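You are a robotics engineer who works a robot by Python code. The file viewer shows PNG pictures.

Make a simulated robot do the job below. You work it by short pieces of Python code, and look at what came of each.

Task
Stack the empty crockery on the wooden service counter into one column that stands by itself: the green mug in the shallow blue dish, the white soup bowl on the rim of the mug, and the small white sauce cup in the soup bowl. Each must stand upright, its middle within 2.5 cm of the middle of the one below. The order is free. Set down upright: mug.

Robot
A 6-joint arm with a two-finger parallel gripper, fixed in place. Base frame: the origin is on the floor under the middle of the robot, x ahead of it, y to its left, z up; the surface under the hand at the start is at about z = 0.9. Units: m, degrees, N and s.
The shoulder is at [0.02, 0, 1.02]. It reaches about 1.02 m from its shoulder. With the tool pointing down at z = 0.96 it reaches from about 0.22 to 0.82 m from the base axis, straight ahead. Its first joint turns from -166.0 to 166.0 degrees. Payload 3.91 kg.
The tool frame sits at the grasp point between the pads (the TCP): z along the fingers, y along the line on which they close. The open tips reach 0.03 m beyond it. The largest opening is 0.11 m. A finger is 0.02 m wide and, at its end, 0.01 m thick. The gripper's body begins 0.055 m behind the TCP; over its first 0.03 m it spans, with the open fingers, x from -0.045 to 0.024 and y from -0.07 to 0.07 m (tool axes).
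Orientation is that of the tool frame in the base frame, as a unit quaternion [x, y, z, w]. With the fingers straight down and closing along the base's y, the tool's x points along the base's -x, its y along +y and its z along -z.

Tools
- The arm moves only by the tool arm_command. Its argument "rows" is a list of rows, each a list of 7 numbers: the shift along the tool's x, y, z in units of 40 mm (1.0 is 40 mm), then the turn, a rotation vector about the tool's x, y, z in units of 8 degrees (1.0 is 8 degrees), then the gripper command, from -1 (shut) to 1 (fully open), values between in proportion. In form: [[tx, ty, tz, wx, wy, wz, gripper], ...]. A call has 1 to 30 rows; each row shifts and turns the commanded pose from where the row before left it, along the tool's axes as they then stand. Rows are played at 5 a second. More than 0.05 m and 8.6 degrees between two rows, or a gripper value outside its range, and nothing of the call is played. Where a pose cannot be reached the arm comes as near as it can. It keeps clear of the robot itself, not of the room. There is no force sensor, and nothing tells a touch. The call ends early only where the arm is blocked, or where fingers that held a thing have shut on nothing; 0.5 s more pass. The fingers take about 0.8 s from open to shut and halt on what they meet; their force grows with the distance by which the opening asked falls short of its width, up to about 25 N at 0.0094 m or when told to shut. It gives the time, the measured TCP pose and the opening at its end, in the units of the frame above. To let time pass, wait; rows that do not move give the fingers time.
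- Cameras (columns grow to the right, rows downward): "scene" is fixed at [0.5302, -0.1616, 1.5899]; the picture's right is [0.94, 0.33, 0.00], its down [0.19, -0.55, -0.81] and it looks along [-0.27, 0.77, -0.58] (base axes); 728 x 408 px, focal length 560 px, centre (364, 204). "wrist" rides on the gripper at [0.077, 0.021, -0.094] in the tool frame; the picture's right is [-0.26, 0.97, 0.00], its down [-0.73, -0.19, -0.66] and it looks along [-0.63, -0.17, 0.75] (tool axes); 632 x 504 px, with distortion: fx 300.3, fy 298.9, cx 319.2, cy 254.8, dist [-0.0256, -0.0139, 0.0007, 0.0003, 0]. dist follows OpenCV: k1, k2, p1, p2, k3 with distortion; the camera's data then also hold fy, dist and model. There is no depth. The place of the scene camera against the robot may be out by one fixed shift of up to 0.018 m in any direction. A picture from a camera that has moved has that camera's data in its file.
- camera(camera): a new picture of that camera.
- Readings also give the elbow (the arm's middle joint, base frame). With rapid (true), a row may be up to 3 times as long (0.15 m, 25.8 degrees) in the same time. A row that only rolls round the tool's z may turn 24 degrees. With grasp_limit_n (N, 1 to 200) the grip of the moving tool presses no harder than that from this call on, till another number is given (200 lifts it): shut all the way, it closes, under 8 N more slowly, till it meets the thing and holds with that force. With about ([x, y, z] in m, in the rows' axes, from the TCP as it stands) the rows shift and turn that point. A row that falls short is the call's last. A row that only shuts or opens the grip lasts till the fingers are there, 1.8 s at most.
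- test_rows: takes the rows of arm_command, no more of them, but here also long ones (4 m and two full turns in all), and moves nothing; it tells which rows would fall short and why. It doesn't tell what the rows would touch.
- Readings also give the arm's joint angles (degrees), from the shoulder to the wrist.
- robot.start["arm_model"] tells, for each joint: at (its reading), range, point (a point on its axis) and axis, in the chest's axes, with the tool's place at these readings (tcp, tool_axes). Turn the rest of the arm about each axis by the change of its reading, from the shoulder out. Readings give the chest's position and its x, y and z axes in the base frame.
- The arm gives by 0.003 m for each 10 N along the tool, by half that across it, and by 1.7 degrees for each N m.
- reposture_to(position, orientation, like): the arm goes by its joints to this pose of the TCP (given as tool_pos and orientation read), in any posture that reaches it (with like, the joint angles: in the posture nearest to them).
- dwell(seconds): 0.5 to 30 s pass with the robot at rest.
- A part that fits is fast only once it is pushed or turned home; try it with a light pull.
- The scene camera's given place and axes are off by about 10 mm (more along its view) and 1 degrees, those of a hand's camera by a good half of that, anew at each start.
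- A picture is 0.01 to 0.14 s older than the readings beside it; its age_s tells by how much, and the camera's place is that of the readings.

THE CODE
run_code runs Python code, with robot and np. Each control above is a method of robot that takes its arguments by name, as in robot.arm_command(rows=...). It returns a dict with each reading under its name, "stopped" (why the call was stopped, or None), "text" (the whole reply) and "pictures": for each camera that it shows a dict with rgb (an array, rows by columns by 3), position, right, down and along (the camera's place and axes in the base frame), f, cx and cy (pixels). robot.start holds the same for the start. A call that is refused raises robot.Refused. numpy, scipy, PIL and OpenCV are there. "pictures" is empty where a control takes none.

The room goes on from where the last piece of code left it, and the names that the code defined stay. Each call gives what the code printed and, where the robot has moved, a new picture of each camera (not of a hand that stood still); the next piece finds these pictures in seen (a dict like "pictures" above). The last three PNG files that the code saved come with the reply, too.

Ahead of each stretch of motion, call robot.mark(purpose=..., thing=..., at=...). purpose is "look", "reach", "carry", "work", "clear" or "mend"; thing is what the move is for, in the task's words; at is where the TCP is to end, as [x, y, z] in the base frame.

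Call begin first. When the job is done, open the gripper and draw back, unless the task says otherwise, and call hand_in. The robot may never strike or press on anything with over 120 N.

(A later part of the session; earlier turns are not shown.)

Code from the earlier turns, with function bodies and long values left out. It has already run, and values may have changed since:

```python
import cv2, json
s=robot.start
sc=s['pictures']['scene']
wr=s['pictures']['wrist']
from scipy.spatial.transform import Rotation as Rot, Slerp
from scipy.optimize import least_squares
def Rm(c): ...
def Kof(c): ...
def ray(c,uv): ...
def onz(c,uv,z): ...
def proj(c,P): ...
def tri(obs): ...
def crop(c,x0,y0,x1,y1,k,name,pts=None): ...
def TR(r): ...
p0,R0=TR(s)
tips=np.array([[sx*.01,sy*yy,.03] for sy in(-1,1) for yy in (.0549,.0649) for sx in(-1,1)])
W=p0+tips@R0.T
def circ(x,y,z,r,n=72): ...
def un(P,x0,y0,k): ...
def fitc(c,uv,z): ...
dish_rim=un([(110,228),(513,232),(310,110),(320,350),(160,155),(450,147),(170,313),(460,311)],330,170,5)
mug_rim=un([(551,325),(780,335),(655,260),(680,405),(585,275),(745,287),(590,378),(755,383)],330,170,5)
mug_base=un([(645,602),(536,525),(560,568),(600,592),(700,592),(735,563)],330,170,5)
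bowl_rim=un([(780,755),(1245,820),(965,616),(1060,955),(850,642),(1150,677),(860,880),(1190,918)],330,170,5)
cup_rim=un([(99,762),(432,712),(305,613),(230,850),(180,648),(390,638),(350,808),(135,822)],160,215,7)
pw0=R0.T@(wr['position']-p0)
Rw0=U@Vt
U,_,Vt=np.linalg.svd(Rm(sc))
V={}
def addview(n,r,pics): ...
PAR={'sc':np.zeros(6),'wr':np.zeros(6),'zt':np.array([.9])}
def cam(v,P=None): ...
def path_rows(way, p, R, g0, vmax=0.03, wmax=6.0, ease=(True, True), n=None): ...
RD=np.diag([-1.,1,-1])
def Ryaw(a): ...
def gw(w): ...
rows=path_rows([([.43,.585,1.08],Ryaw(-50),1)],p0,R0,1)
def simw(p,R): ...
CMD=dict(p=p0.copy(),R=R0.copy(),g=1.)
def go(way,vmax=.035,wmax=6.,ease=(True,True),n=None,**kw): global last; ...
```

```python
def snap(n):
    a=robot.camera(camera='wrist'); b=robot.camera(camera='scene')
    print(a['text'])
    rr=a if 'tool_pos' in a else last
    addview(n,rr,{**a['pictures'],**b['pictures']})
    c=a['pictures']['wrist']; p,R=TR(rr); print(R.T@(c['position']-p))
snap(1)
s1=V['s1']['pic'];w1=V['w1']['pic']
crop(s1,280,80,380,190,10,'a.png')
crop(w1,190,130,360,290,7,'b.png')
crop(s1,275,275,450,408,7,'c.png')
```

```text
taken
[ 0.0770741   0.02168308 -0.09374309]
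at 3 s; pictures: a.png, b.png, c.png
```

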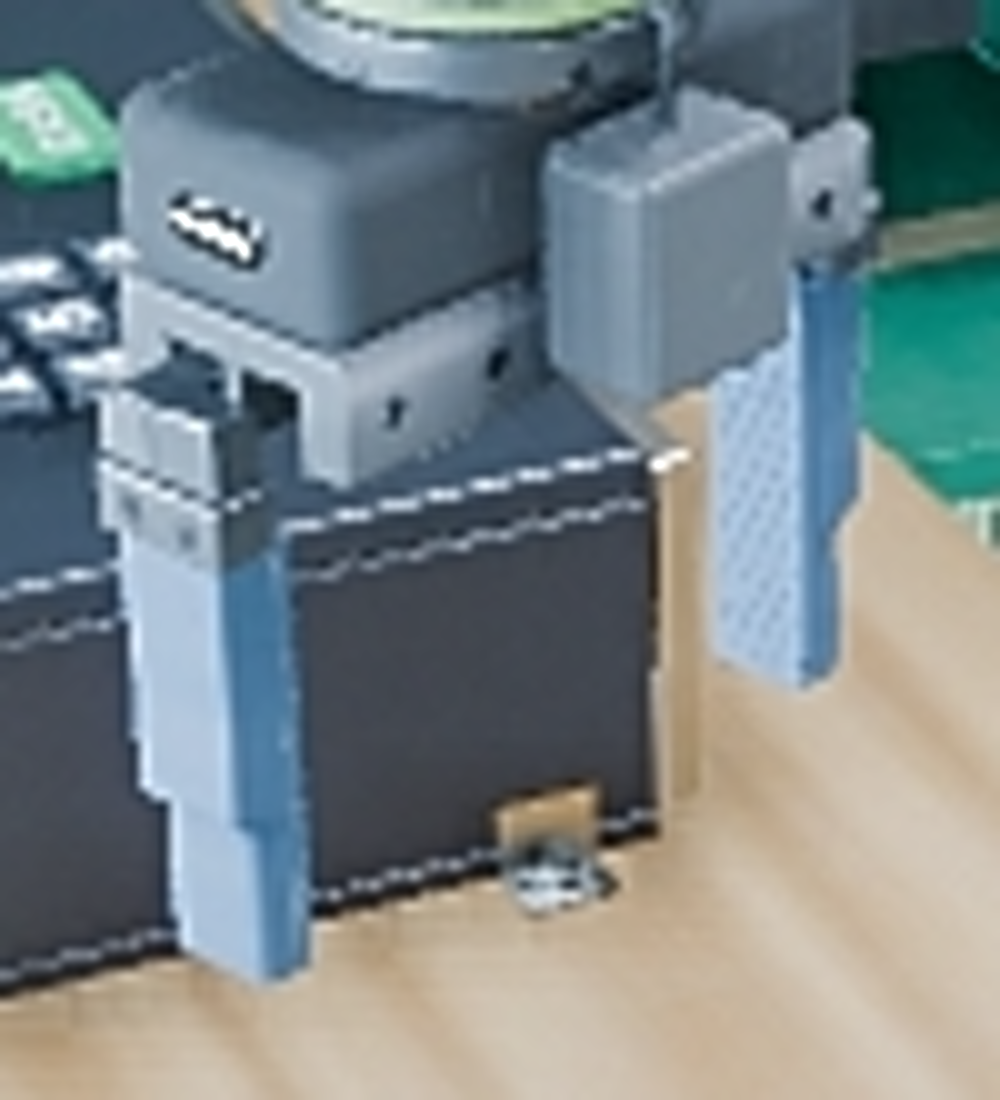

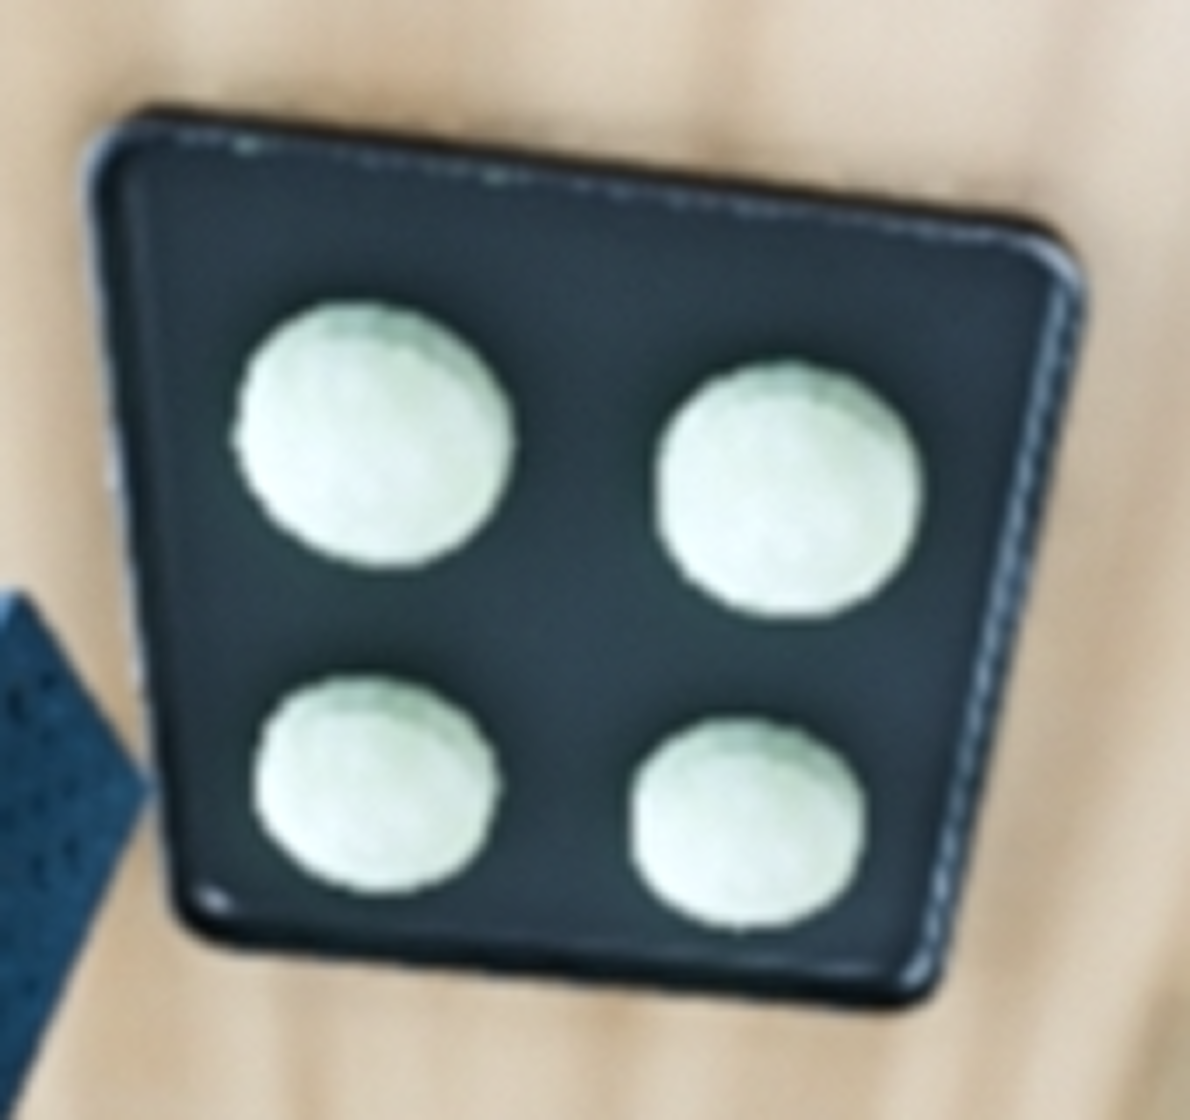

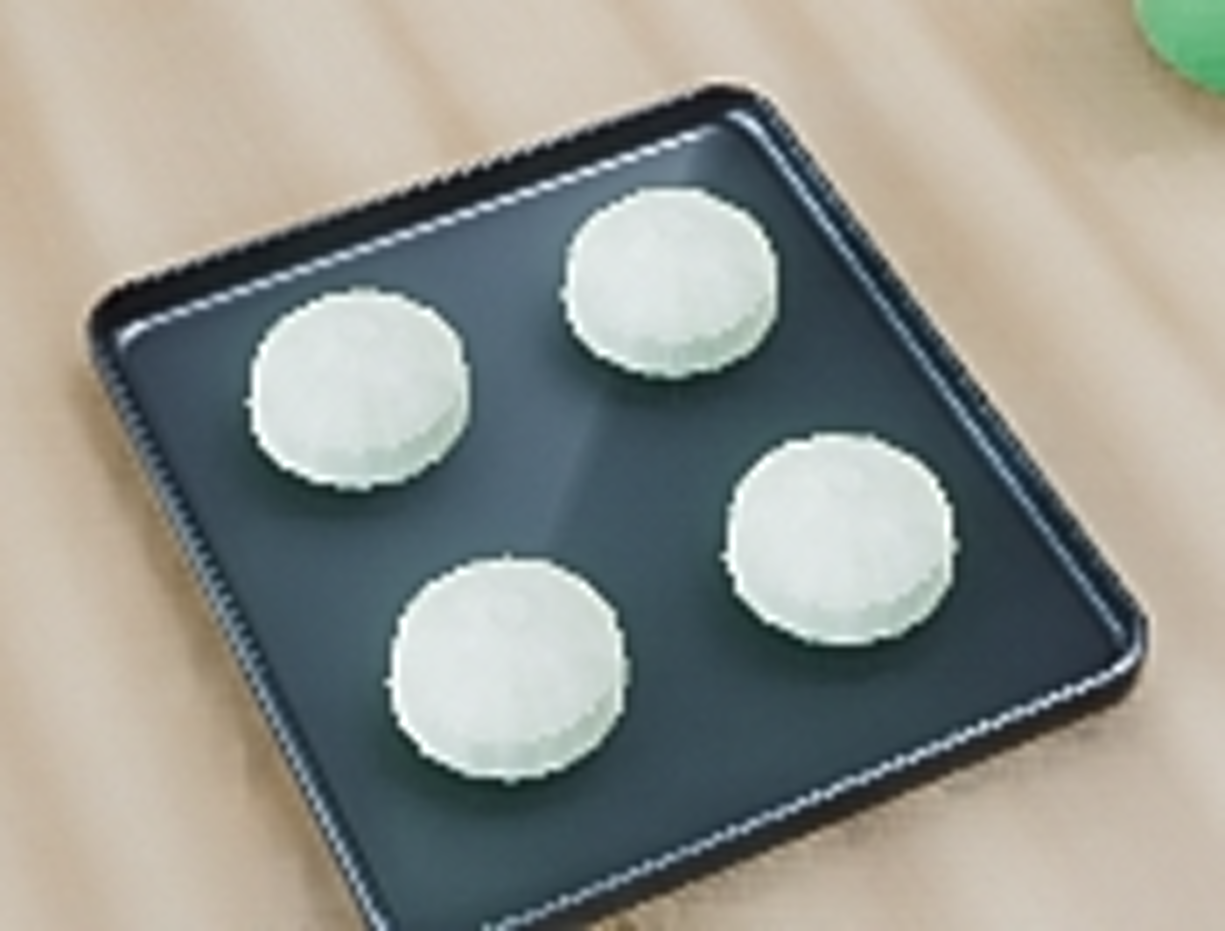

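```python
from scipy.ndimage import map_coordinates, gaussian_filter
def blob(v,uv,th=140):
    g=V[v]['pic']['rgb'][...,1]; n,lab,st,ce=cv2.connectedComponentsWithStats((g>th).astype(np.uint8),connectivity=4)
    l=lab[int(uv[1]),int(uv[0])]; assert st[l,4]<6000,st[l]
    return ce[l]
PO=[] # view, uv, name, sigma
for v,L in {'s0':[(326,330),(370,315),(347,370),(395,352)],'w0':[(327,273),(362,288),(304,299)],'w1':[(243,192),(302,200),(243,242),(297,247)]}.items():
    for i,uv in enumerate(L): PO.append((v,blob(v,uv),'bun%d'%i,.6))
for i,uv in enumerate(un([(202,162),(664,88),(694,238),(210,323)],160,215,7)): PO.append(('s0',uv,'pap%d'%i,.5))
for i,uv in enumerate(un([(679,41),(964,381),(787,553),(500,263)],210,0,4)): PO.append(('w0',uv,'pap%d'%i,.5))
# tips: view, uv, (sx, sy, extra y), sigma
TO=[]
for uv,t in zip(un([(277,641),(334,727),(964,480),(969,595)],100,0,3),[(1,-1,0),(-1,-1,0),(1,1,0),(-1,1,0)]): TO.append(('w0',uv,t,1.2))
for uv,t in zip(un([(706,655),(785,671),(428,932)],80,40,8),[(1,1,0),(-1,1,0),(-1,-1,0)]): TO.append(('s0',uv,t,.8))
for uv,t in zip(un([(717,655),(802,690),(309,963)],280,80,10),[(1,1,0),(-1,1,0),(-1,-1,0)]): TO.append(('s1',uv,t,.8))
CO={} # (view,circle)->(uv,sigma)
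CO[('s0','dish.rim')]=(dish_rim,1);CO[('s0','mug.rim')]=(mug_rim,1);CO[('s0','mug.base')]=(mug_base,1);CO[('s0','bowl.rim')]=(bowl_rim,1);CO[('s0','cup.rim')]=(cup_rim,1)
CO[('w0','cup.rim')]=(un([(57,785),(268,810),(170,888),(85,855),(245,862),(150,709),(85,730),(230,742)],210,0,4),1)
CO[('w1','dish.rim')]=(np.array([(401.5,55),(410,93),(435,118),(463,125.5),(500,118),(540,90),(566,48),(574,10),(410,5)]),1.5)
LO={} # (view,line)->uv
for nme in set(o[2] for o in PO):
    o=[o for o in PO if o[2]==nme][0]; PAR[nme]=onz(cam(o[0]),o[1],.9)[0,:2]
PAR.update({'zb':np.array([.915]),'tip':np.array([.01,.03]),'dish':np.array([.29,.68]),'dish.rim':np.array([.94,.077]),'mug':np.array([.44,.59]),'mug.rim':np.array([.99,.038]),'mug.base':np.array([.9,.037]),'bowl':np.array([.576,.46]),'bowl.rim':np.array([.955,.066]),'cup':np.array([.09,.32]),'cup.rim':np.array([.945,.035])})
def extra(P): return [(P['mug.base'][0]-P['zt'][0]-.002)/.001,(P['bowl.rim'][0]-P['zt'][0]-.055)/.02]
def resid(P,show=False):
    C={v:cam(v,P) for v in V}; out=[]
    def add(n,e):
        out.append(np.ravel(e))
        if show: print(n,np.round(e,1) if np.size(e)<7 else 'rms %.2f'%np.sqrt(np.mean(np.square(e))))
    add('sc',np.r_[P['sc'][:3]/[.012,.012,.016],P['sc'][3:]/np.radians(.9)]); add('wr',np.r_[P['wr'][:3]/.005,P['wr'][3:]/np.radians(.6)])
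    add('zt',(P['zt']-.9)/.01); add('tip',(P['tip']-[.01,.03])/[.0007,.001]); add('extra',extra(P))
    for v,uv,n,sg in PO:
        z=P['zb'][0] if n[:3]=='bun' else P['zt'][0]
        X=P[n] if len(P[n])==3 else [*P[n],z]
        add((v,n),(proj(C[v],X)[0]-uv)/sg)
    for v,uv,t,sg in TO:
        q=np.array([t[0]*P['tip'][0],t[1]*(V[v]['w']/2+t[2]),P['tip'][1]])
        pp=V[v]['p'] if v[0]=='s' else V[v]['pic']['position']-V[v]['R']@[.077,.021,-.094]
        add((v,t),(proj(C[v],pp+V[v]['R']@q)[0]-uv)/sg)
    for (v,n),(uv,sg) in CO.items():
        c=P[n.split('.')[0]];z,r=P[n]
        X=onz(C[v],uv,z); d=X[:,:2]-c; d/=np.linalg.norm(d,axis=1,keepdims=True)
        Y=np.c_[c+r*d,np.full(len(d),z)]; a=proj(C[v],Y); b=proj(C[v],Y+1e-4*np.c_[-d[:,1],d[:,0],0*d[:,0]])-a; b/=np.linalg.norm(b,axis=1,keepdims=True)
        add((v,n),((uv-a)[:,0]*b[:,1]-(uv-a)[:,1]*b[:,0])/sg)
    for (v,n),(uv,sg) in LO.items():
        X=onz(C[v],uv,P['zt'][0]); a=P['edge'][0]; nn=np.array([np.cos(a),np.sin(a),0])
        dist=np.linalg.norm(X-C[v]['position'],axis=1)
        add((v,n),(X@nn-P['edge'][n])/dist*C[v]['f']/sg)
    return np.concatenate(out)
def solve(show=False):
    ks=list(PAR); ix=np.cumsum([0]+[len(PAR[k]) for k in ks])
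    f=lambda x:{k:x[ix[i]:ix[i+1]] for i,k in enumerate(ks)}
    r=least_squares(lambda x:resid(f(x)),np.concatenate([PAR[k] for k in ks]),loss='soft_l1',f_scale=2,x_scale=.01,max_nfev=25)
    PAR.update(f(r.x)); sd=f(np.sqrt(np.diag(np.linalg.pinv(r.jac.T@r.jac))))
    if show: resid(PAR,True)
    print('cost',r.cost)
    for k in ks:
        if k[:3] not in('bun','pap'): print(k,PAR[k].round(4),'+-',sd[k].round(4))
solve(True)
def circles(v,names=None):
    return [(proj(cam(v),circ(*PAR[n.split('.')[0]],*PAR[n])),(255,0,0)) for n in PAR if '.' in n and (names is None or n.split('.')[0] in names)]
crop(w1,350,0,600,320,4,'a.png',circles('w1'))
crop(w1,10,55,130,165,8,'b.png',circles('w1'))
```

```text
sc [-0.6 -0.3 -0.  -0.5  0.4  0. ]
wr [ 1.1  0.4  0.3  0.5 -0.7  0.6]
zt [0.2]
tip [-0.5  0. ]
extra [0. 0.]
('s0', 'bun0') [-0.1  0.1]
('s0', 'bun1') [-0.2  0.2]
('s0', 'bun2') [-0.3 -0.1]
('s0', 'bun3') [-0.3  0.1]
('w0', 'bun0') [-0.1  0.2]
('w0', 'bun1') [-0.1  0.2]
('w0', 'bun2') [-0.1  0.1]
('w1', 'bun0') [ 0.1 -0.2]
('w1', 'bun1') [ 0.2 -0.1]
('w1', 'bun2') [0.2 0.1]
('w1', 'bun3') [0.3 0.1]
('s0', 'pap0') [0.8 0.8]
('s0', 'pap1') [-0.3  0. ]
('s0', 'pap2') [-0.  -0.2]
('s0', 'pap3') [-0.3 -0.4]
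('w0', 'pap0') [-0.1 -0.3]
('w0', 'pap1') [0.2 0.2]
('w0', 'pap2') [-0.1  0. ]
('w0', 'pap3') [-0.   0.2]
('w0', (1, -1, 0)) [ 0.4 -0. ]
('w0', (-1, -1, 0)) [0.1 0.6]
('w0', (1, 1, 0)) [-0.1  0. ]
('w0', (-1, 1, 0)) [-0.2 -0.4]
('s0', (1, 1, 0)) [-0.8  0.2]
('s0', (-1, 1, 0)) [-0.5 -0.1]
('s0', (-1, -1, 0)) [ 0.1 -0. ]
('s1', (1, 1, 0)) [ 0.  -0.3]
('s1', (-1, 1, 0)) [0.3 0.1]
('s1', (-1, -1, 0)) [ 0.8 -0.1]
('s0', 'dish.rim') rms 0.42
('s0', 'mug.rim') rms 0.21
('s0', 'mug.base') [-0.2 -0.3  0.  -0.   0.2  0.3]
('s0', 'bowl.rim') rms 0.29
('s0', 'cup.rim') rms 0.46
('w0', 'cup.rim') rms 0.41
('w1', 'dish.rim') rms 0.36
cost 7.572201636044902
sc [-0.0075 -0.0036 -0.0002 -0.0073  0.0057  0.0005] +- [0.0041 0.0047 0.0027 0.0052 0.0046 0.0026]
wr [ 0.0056  0.002   0.0017  0.0054 -0.0076  0.0058] +- [0.0007 0.001  0.001  0.0045 0.0035 0.0036]
zt [0.9025] +- [0.0021]
zb [0.9161] +- [0.0021]
tip [0.0097 0.03  ] +- [0.0003 0.001 ]
dish [0.2737 0.698 ] +- [0.0012 0.0019]
dish.rim [0.9364 0.0789] +- [0.0026 0.0008]
mug [0.4281 0.6007] +- [0.0014 0.0036]
mug.rim [0.9967 0.0389] +- [0.003  0.0008]
mug.base [0.9045 0.0365] +- [0.0024 0.0017]
bowl [0.5625 0.4725] +- [0.0021 0.0202]
bowl.rim [0.9575 0.0673] +- [0.0201 0.0022]
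cup [0.0701 0.3285] +- [0.0012 0.0011]
cup.rim [0.9412 0.0358] +- [0.0018 0.0004]
at 3 s; pictures: a.png, b.png
```

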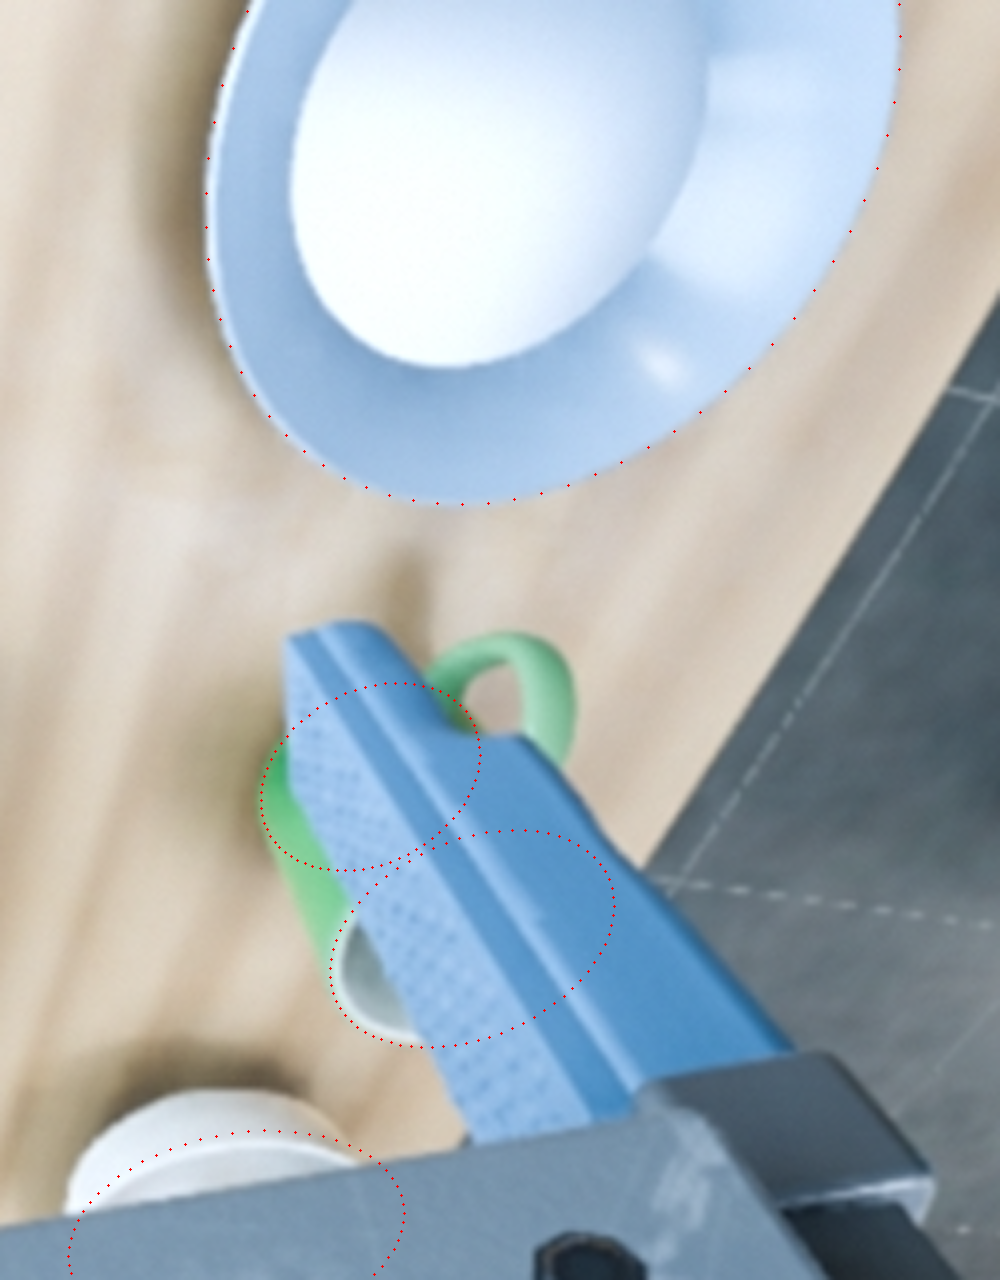

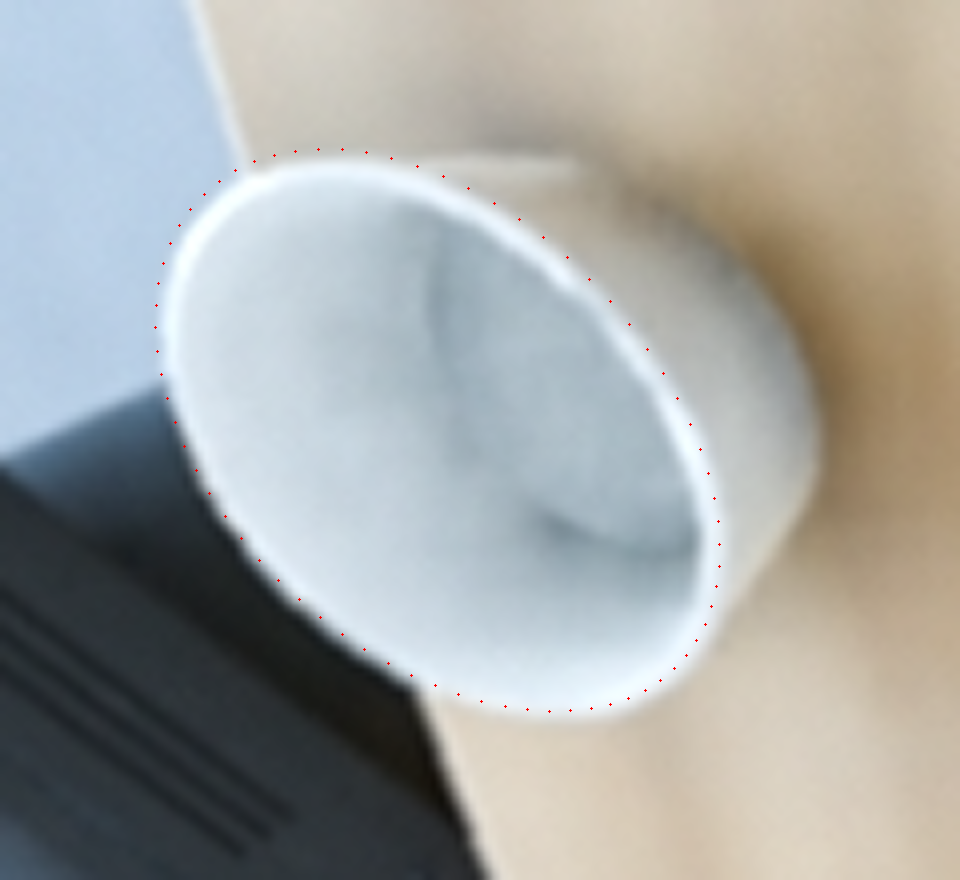

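```python
CO[('w1','cup.rim')]=(un([(163,320),(200,212),(335,158),(500,212),(650,355),(722,545),(680,675),(570,720),(430,692),(300,595),(200,470)],10,55,8),1)
CO[('w1','cup.base')]=(un([(660,205),(740,260),(800,345),(821,440)],10,55,8),1.2)
CO[('s0','cup.base')]=(un([(190,922),(225,941),(270,947),(330,935),(395,897)],160,215,7),1)
CO[('w0','cup.base')]=(un([(135,684),(170,677),(205,683),(228,703)],210,0,4),1)
CO[('w1','dish.floor')]=(un([(350,3),(305,90),(290,190),(305,285),(360,348),(445,368),(550,342),(650,255),(700,150),(706,60)],350,0,4),1)
CO[('s0','dish.floor')]=(un([(183,285),(215,236),(305,210),(390,228),(437,280)],330,170,5),1.2)
CO[('s0','dish.base')]=(un([(240,368),(310,381),(380,370)],330,170,5),1)
CO[('w1','bowl.rim')]=(un([(115,1190),(180,1157),(265,1142),(330,1154)],350,0,4),1)
CO[('w1','mug.base')]=(un([(260,795),(270,755)],350,0,4),1)
CO[('w1','mug.rim')]=(un([(331,965),(345,1015),(405,1043),(348,918)],350,0,4),1)
PAR.update({'cup.base':np.array([.903,.027]),'dish.floor':np.array([.908,.05]),'dish.base':np.array([.903,.05])})
def extra(P): return [(P[k][0]-P['zt'][0]-.001)/.001 for k in('mug.base','cup.base','dish.base')]
solve()
hw=un([(575,700),(555,645),(510,632),(465,645),(430,670)],350,0,4)
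hs=un([(530,300),(540,275),(565,261),(535,340)],330,170,5)
for a in (115,120,125,130,135):
    n=np.array([-np.sin(np.radians(a)),np.cos(np.radians(a)),0]); m=np.r_[PAR['mug'],0]
    for v,uv in (('w1',hw),('s0',hs)):
        c=cam(v); d=ray(c,uv); X=c['position']+d*(((m-c['position'])@n)/(d@n))[:,None]
        print(a,v,np.c_[np.linalg.norm(X[:,:2]-m[:2],axis=1),X[:,2]].round(3).tolist())
crop(sc,330,170,600,390,5,'a.png',circles('s0'))
```

```text
cost 13.06668684913873
sc [-0.0089 -0.0045 -0.0015 -0.0058  0.0041 -0.0005] +- [0.0036 0.0042 0.0023 0.0046 0.004  0.0022]
wr [ 0.0058  0.0022  0.0016  0.0045 -0.0059  0.0052] +- [0.0007 0.001  0.001  0.0042 0.003  0.003 ]
zt [0.9019] +- [0.0019]
zb [0.9155] +- [0.002]
tip [0.0097 0.0301] +- [0.0003 0.001 ]
dish [0.2746 0.6975] +- [0.0009 0.0018]
dish.rim [0.936  0.0787] +- [0.0025 0.0007]
mug [0.4284 0.6007] +- [0.0011 0.0013]
mug.rim [0.9959 0.0389] +- [0.0019 0.0007]
mug.base [0.903  0.0367] +- [0.0021 0.0011]
bowl [0.5629 0.468 ] +- [0.0014 0.0015]
bowl.rim [0.9609 0.067 ] +- [0.0022 0.0006]
cup [0.0701 0.3277] +- [0.001  0.0009]
cup.rim [0.9407 0.0358] +- [0.0017 0.0003]
cup.base [0.9028 0.0295] +- [0.0021 0.001 ]
dish.floor [0.9051 0.0518] +- [0.003  0.0006]
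dish.base [0.9029 0.057 ] +- [0.0022 0.0025]
115 w1 [[0.062, 0.952], [0.068, 0.927], [0.062, 0.906], [0.05, 0.892], [0.037, 0.886]]
115 s0 [[0.183, 0.867], [0.17, 0.89], [0.134, 0.924], [0.169, 0.857]]
120 w1 [[0.063, 0.959], [0.069, 0.936], [0.063, 0.914], [0.051, 0.898], [0.038, 0.891]]
120 s0 [[0.137, 0.903], [0.128, 0.923], [0.102, 0.949], [0.127, 0.891]]
125 w1 [[0.065, 0.967], [0.071, 0.944], [0.065, 0.922], [0.053, 0.905], [0.039, 0.896]]
125 s0 [[0.111, 0.925], [0.104, 0.943], [0.083, 0.965], [0.103, 0.912]]
130 w1 [[0.067, 0.974], [0.073, 0.954], [0.067, 0.931], [0.055, 0.913], [0.041, 0.902]]
130 s0 [[0.093, 0.941], [0.088, 0.957], [0.07, 0.975], [0.087, 0.926]]
135 w1 [[0.07, 0.983], [0.077, 0.963], [0.07, 0.941], [0.058, 0.922], [0.044, 0.909]]
135 s0 [[0.081, 0.952], [0.076, 0.967], [0.061, 0.983], [0.076, 0.937]]
at 3 s; pictures: a.png
```

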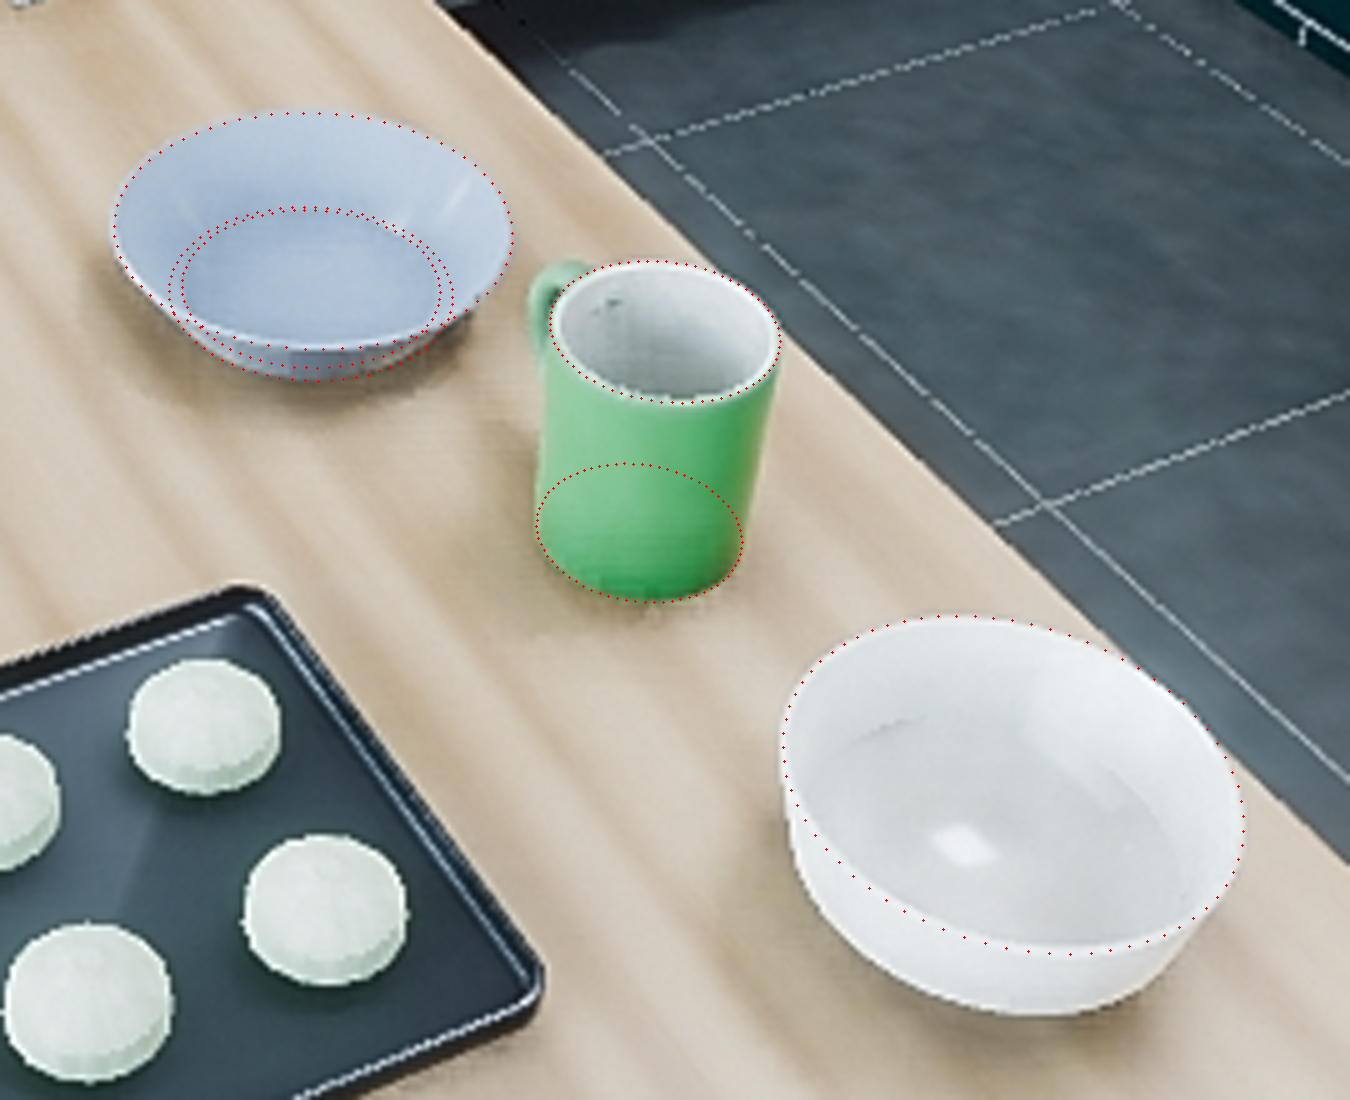

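```python
robot.mark(purpose='reach',thing='green mug',at=[.428,.601,.972])
r=go([([.41,.596,1.105],Ryaw(-43),1),([.4284,.6007,1.07],Ryaw(-44),1)])
snap(2)
crop(V['w2']['pic'],180,20,480,330,4,'a.png',circles('w2'))
crop(V['s2']['pic'],400,120,530,300,7,'b.png',circles('s2'))
```

```text
10 rows; time: 5.1
tool_pos: [0.4301, 0.5998, 1.0722]
orientation: [0.374, 0.928, -0.002, 0.001]
width: 0.1098
joint angles: [-55.7, 54.8, 0.0, 32.2, -0.2, 93.1, 99.6]
elbow: [0.2027, 0.2681, 1.2877]
joints allow a turn about the tool's z of: [70.0, -270.0]
chest position: [0.001, -0.0009, 1.0198]
chest axes: [[1.0, 0.0, 0.0], [0.0, 1.0, 0.0], [0.0, 0.0, 1.0]] 
stopped None err mm [ 1.7 -0.9  2.2] deg [-0.26 -0.02  0.1 ]
taken
[ 0.0774369   0.02052237 -0.09382099]
at 5 s; pictures: scene, wrist, a.png, b.png
```

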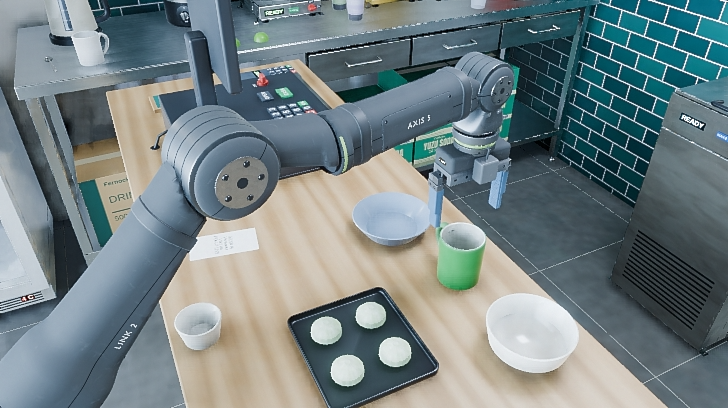

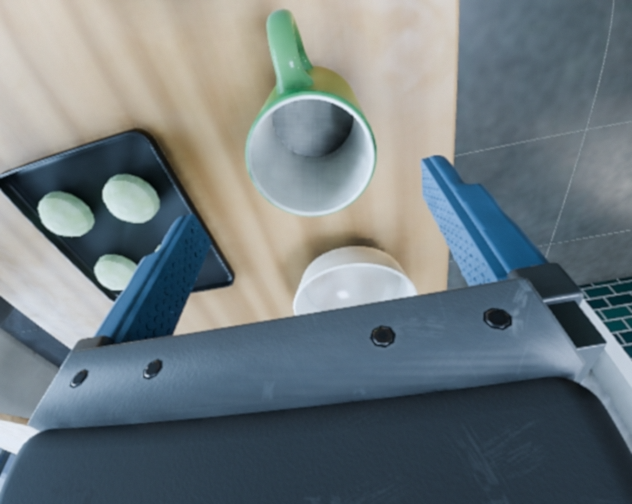

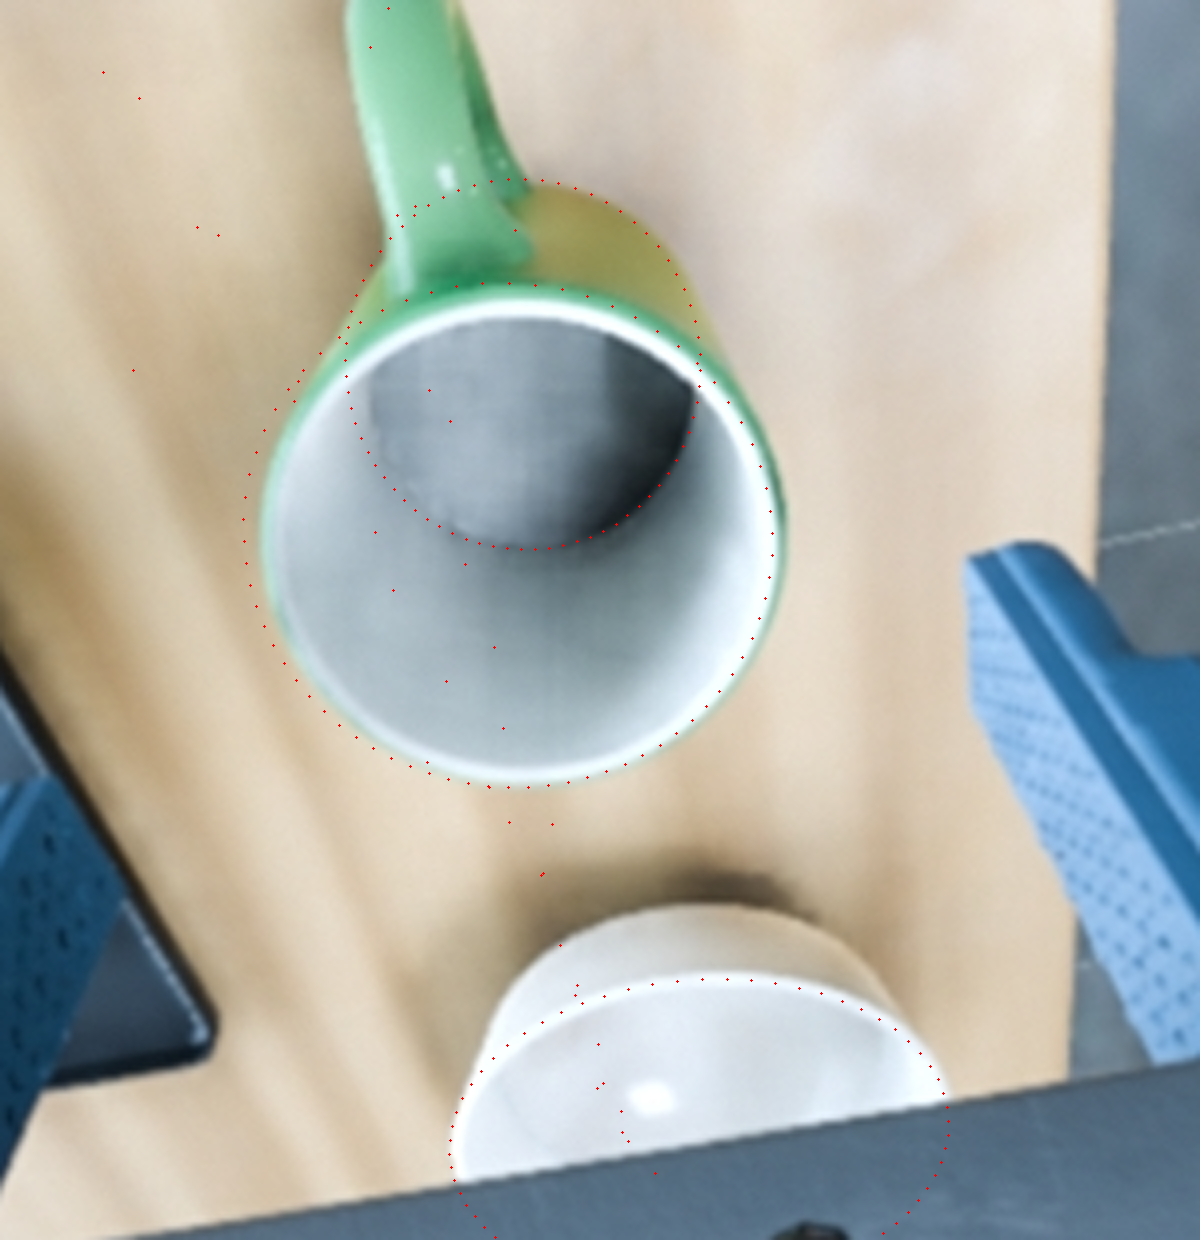

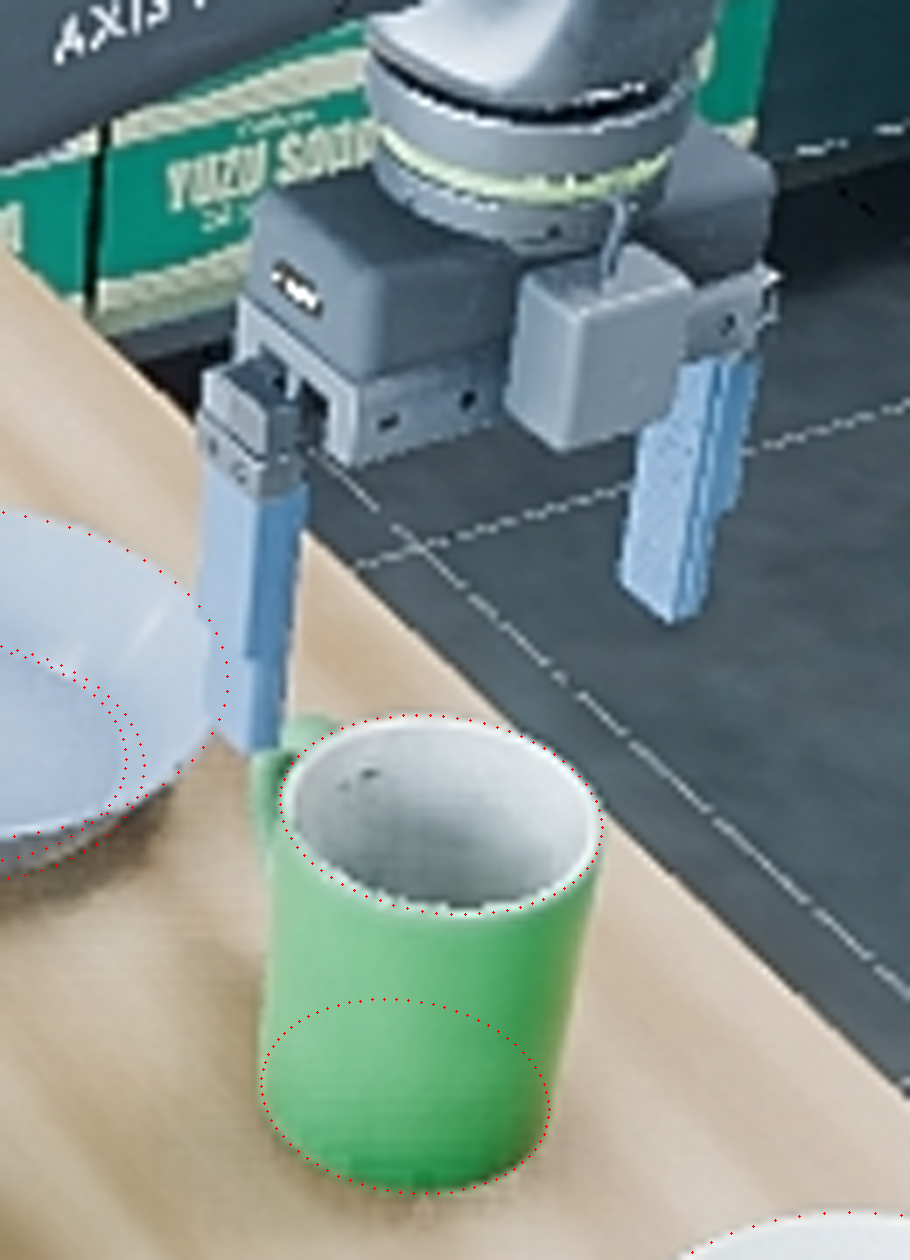

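```python
def circles(v,names=None):
    c=cam(v); out=[]
    for n in PAR:
        if '.' in n and (names is None or n.split('.')[0] in names):
            X=circ(*PAR[n.split('.')[0]],*PAR[n]); d=X-c['position']; ok=d@c['along']/np.linalg.norm(d,axis=1)>.55
            if ok.any(): out.append((proj(c,X[ok]),(255,0,0)))
    return out
CO[('w2','mug.rim')]=(un([(261,535),(280,440),(340,352),(430,298),(530,284),(640,308),(725,365),(775,455),(787,535),(770,625),(715,712),(630,767),(525,788),(420,768),(335,712),(280,630)],180,20,4),1.3)
CO[('w2','bowl.rim')]=(un([(449,1150),(470,1083),(520,1030),(600,990),(720,971),(820,984),(900,1025),(948,1085)],180,20,4),1)
CO[('w2','mug.base')]=(un([(550,182),(610,202),(660,240),(688,285)],180,20,4),1.3)
CO[('w2','bowl.knee')]=(un([(495,1010),(540,957),(610,919),(700,902),(780,912),(845,950),(885,995)],180,20,4),1)
CO[('s0','bowl.knee')]=(un([(797,860),(830,915),(890,970),(960,1003),(1040,1016),(1110,1000),(1160,960)],330,170,5),1)
CO[('w1','bowl.knee')]=(un([(72,1180),(105,1133),(160,1100),(230,1088),(290,1107)],350,0,4),1)
PAR['bowl.knee']=np.array([.925,.06])
for uv,t in zip(un([(618,582),(670,625),(278,742)],400,120,7),[(1,1,0),(-1,1,0),(-1,-1,0)]): TO.append(('s2',uv,t,.8))
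for i,uv in enumerate([(65,214),(131,198)]): PO.append(('w2',blob('w2',uv,125),'bun%d'%i,1.))
solve()
for v in ('w0','w1','w2'): print(V[v]['pic']['position']-V[v]['R']@[.077,.021,-.094],V[v]['p'])
crop(V['w2']['pic'],180,20,480,330,4,'a.png',circles('w2'))
crop(sc,475,280,590,385,10,'b.png',circles('s0'))
```

```text
cost 25.689122490033505
sc [-0.0126 -0.0029 -0.0051 -0.007  -0.0009 -0.0011] +- [0.0032 0.0039 0.0014 0.0042 0.0032 0.0015]
wr [ 0.0052  0.0029  0.0011  0.0005 -0.0088  0.0014] +- [0.0005 0.0008 0.0009 0.0027 0.0021 0.0024]
zt [0.9] +- [0.0015]
zb [0.9132] +- [0.0014]
tip [0.0096 0.0301] +- [0.0003 0.001 ]
dish [0.2756 0.7002] +- [0.0008 0.0012]
dish.rim [0.9339 0.0795] +- [0.0019 0.0006]
mug [0.4306 0.6018] +- [0.0004 0.0005]
mug.rim [0.9946 0.0394] +- [0.0013 0.0002]
mug.base [0.9011 0.0369] +- [0.0016 0.0005]
bowl [0.5642 0.4681] +- [0.0006 0.0006]
bowl.rim [0.9589 0.0679] +- [0.0014 0.0005]
cup [0.0695 0.3283] +- [0.0008 0.0008]
cup.rim [0.939  0.0359] +- [0.0014 0.0003]
cup.base [0.9008 0.0296] +- [0.0017 0.001 ]
dish.floor [0.9026 0.0524] +- [0.0024 0.0005]
dish.base [0.901  0.0577] +- [0.0018 0.0023]
bowl.knee [0.9219 0.059 ] +- [0.0019 0.0008]
[-0.04335834  0.44874208  1.20905834] [-0.0447  0.4488  1.2082]
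[0.21929069 0.53836014 1.17104321] [0.2191 0.5377 1.1713]
[0.42945406 0.599758   1.07202095] [0.4301 0.5998 1.0722]
at 5 s; pictures: a.png, b.png
```

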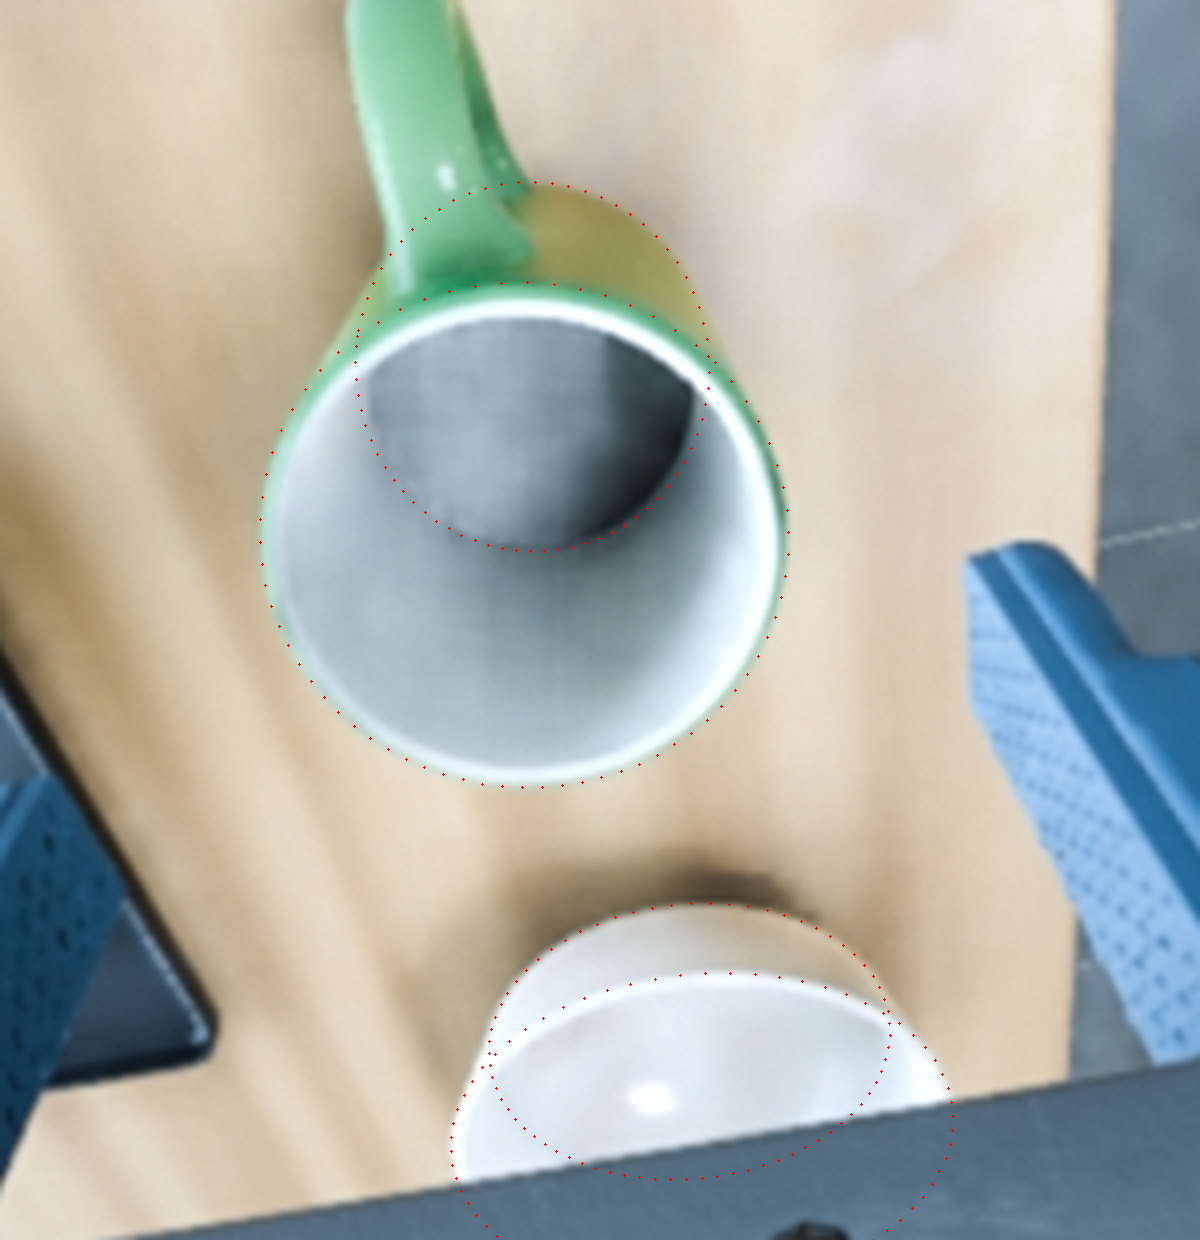

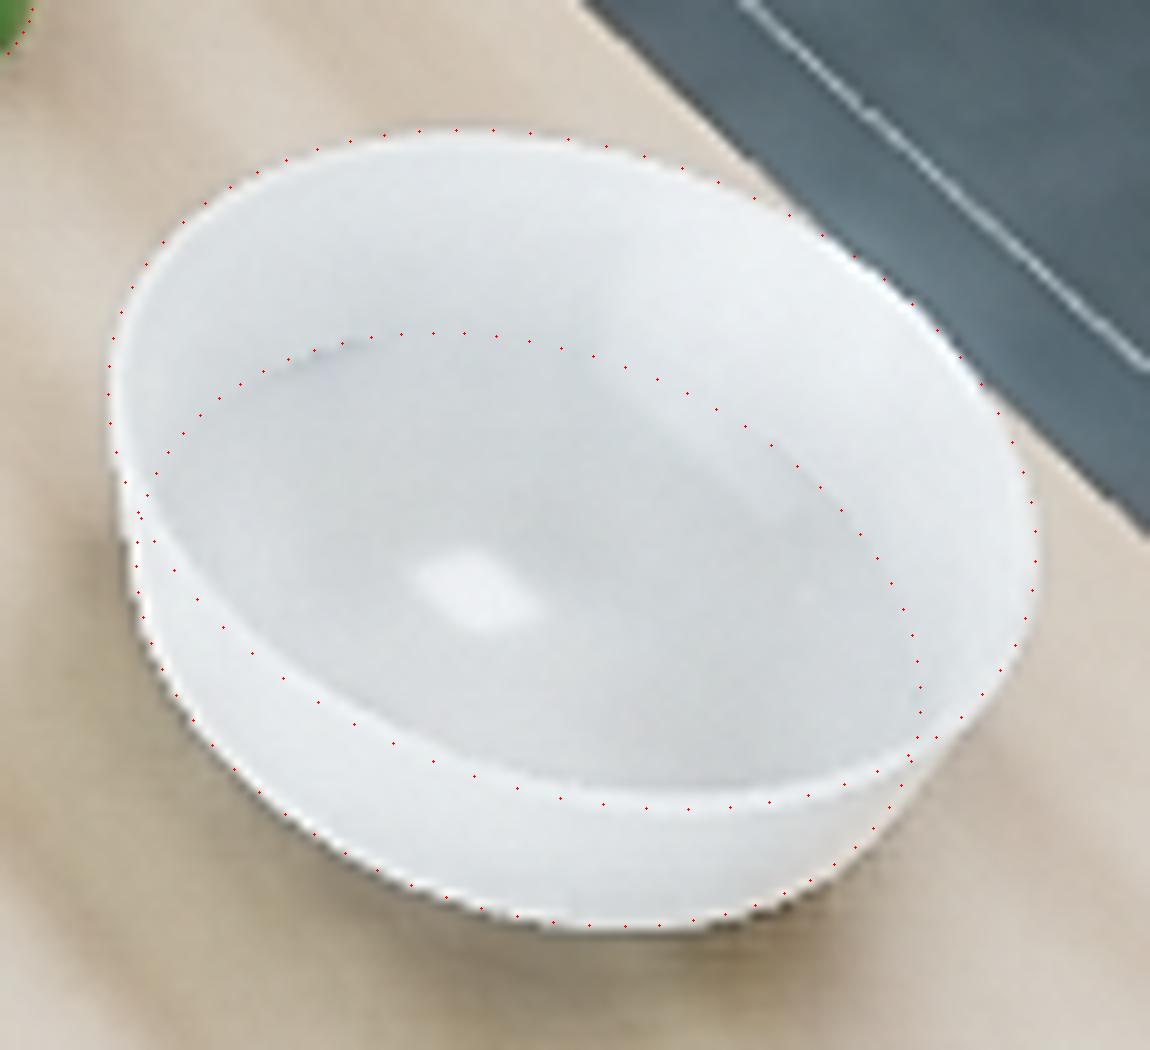

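```python
CMD['p']=CMD['p']+[.0007,-.001,.0013]
r=go([([.4306,.6018,.975],Ryaw(-44),gw(.104))],vmax=.028)
def grip(g,**kw):
    global last
    r=robot.arm_command(rows=[[0,0,0,0,0,0,float(g)]],**kw); CMD['g']=g; last=r
    print(r['text'],r['stopped']); return r
r=grip(-1)
```

```text
6 rows; time: 6.8
tool_pos: [0.4304, 0.6005, 0.9754]
orientation: [0.373, 0.928, -0.001, 0.001]
width: 0.105
joint angles: [-55.7, 57.5, 0.0, 41.4, -0.2, 81.3, 99.5]
elbow: [0.2127, 0.2795, 1.2703]
joints allow a turn about the tool's z of: [70.0, -270.0]
chest position: [0.001, -0.0009, 1.0198]
chest axes: [[1.0, 0.0, 0.0], [0.0, 1.0, 0.0], [0.0, 0.0, 1.0]] 
stopped None err mm [-0.2 -1.3  0.4] deg [-0.15 -0.06  0.21]
time: 7.9
tool_pos: [0.4303, 0.601, 0.9753]
orientation: [0.373, 0.928, -0.001, 0.001]
width: 0.0784
joint angles: [-55.7, 57.5, 0.0, 41.3, -0.2, 81.3, 99.6]
elbow: [0.2127, 0.2795, 1.2703]
joints allow a turn about the tool's z of: [70.0, -270.0]
chest position: [0.001, -0.0009, 1.0198]
chest axes: [[1.0, 0.0, 0.0], [0.0, 1.0, 0.0], [0.0, 0.0, 1.0]] None
at 8 s; pictures: scene, wrist
```

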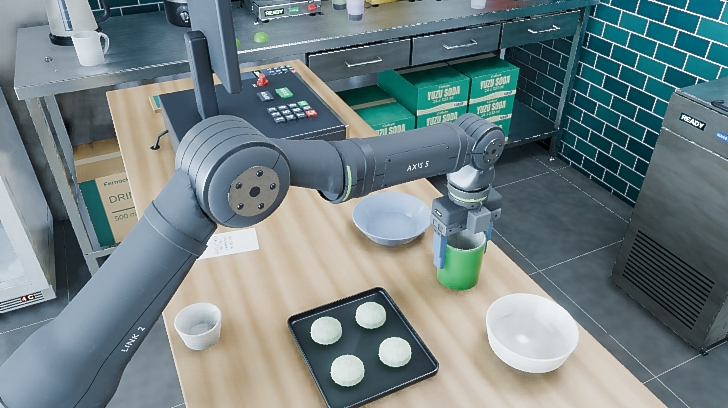

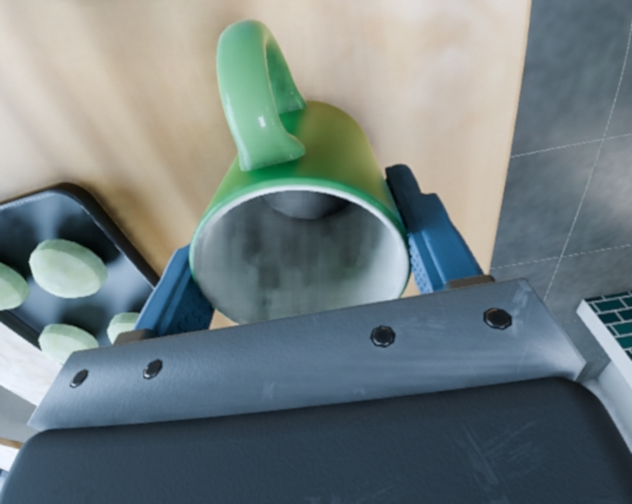

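```python
snap(3)
robot.mark(purpose='carry',thing='green mug',at=[.2756,.7002,.979])
r=go([([.428,.6035,1.037],Ryaw(-44),-1),([.285,.695,1.037],Ryaw(-37),-1),([.2756,.7008,1.005],Ryaw(-37),-1)],vmax=.026)
snap(4)
crop(V['w4']['pic'],100,0,520,330,3,'a.png',circles('w4',['dish']))
crop(V['s4']['pic'],335,130,450,260,8,'b.png',circles('s4',['dish']))
```

```text
taken
[ 0.07696057  0.02146604 -0.09352438]
13 rows; time: 11.0
tool_pos: [0.275, 0.7001, 1.0033]
orientation: [0.317, 0.948, 0.002, 0.001]
width: 0.0784
joint angles: [-70.0, 59.3, 0.0, 33.9, -0.1, 86.6, 107.0]
elbow: [0.1382, 0.3259, 1.2583]
joints allow a turn about the tool's z of: [60.0, -280.0]
chest position: [0.001, -0.0008, 1.0198]
chest axes: [[1.0, 0.0, 0.0], [0.0, 1.0, -0.0001], [0.0, 0.0001, 1.0]] 
stopped None err mm [-0.6 -0.7 -1.7] deg [ 0.18 -0.18  0.02]
taken
[ 0.07587901  0.02047307 -0.09415795]
at 11 s; pictures: scene, wrist, a.png, b.png
```

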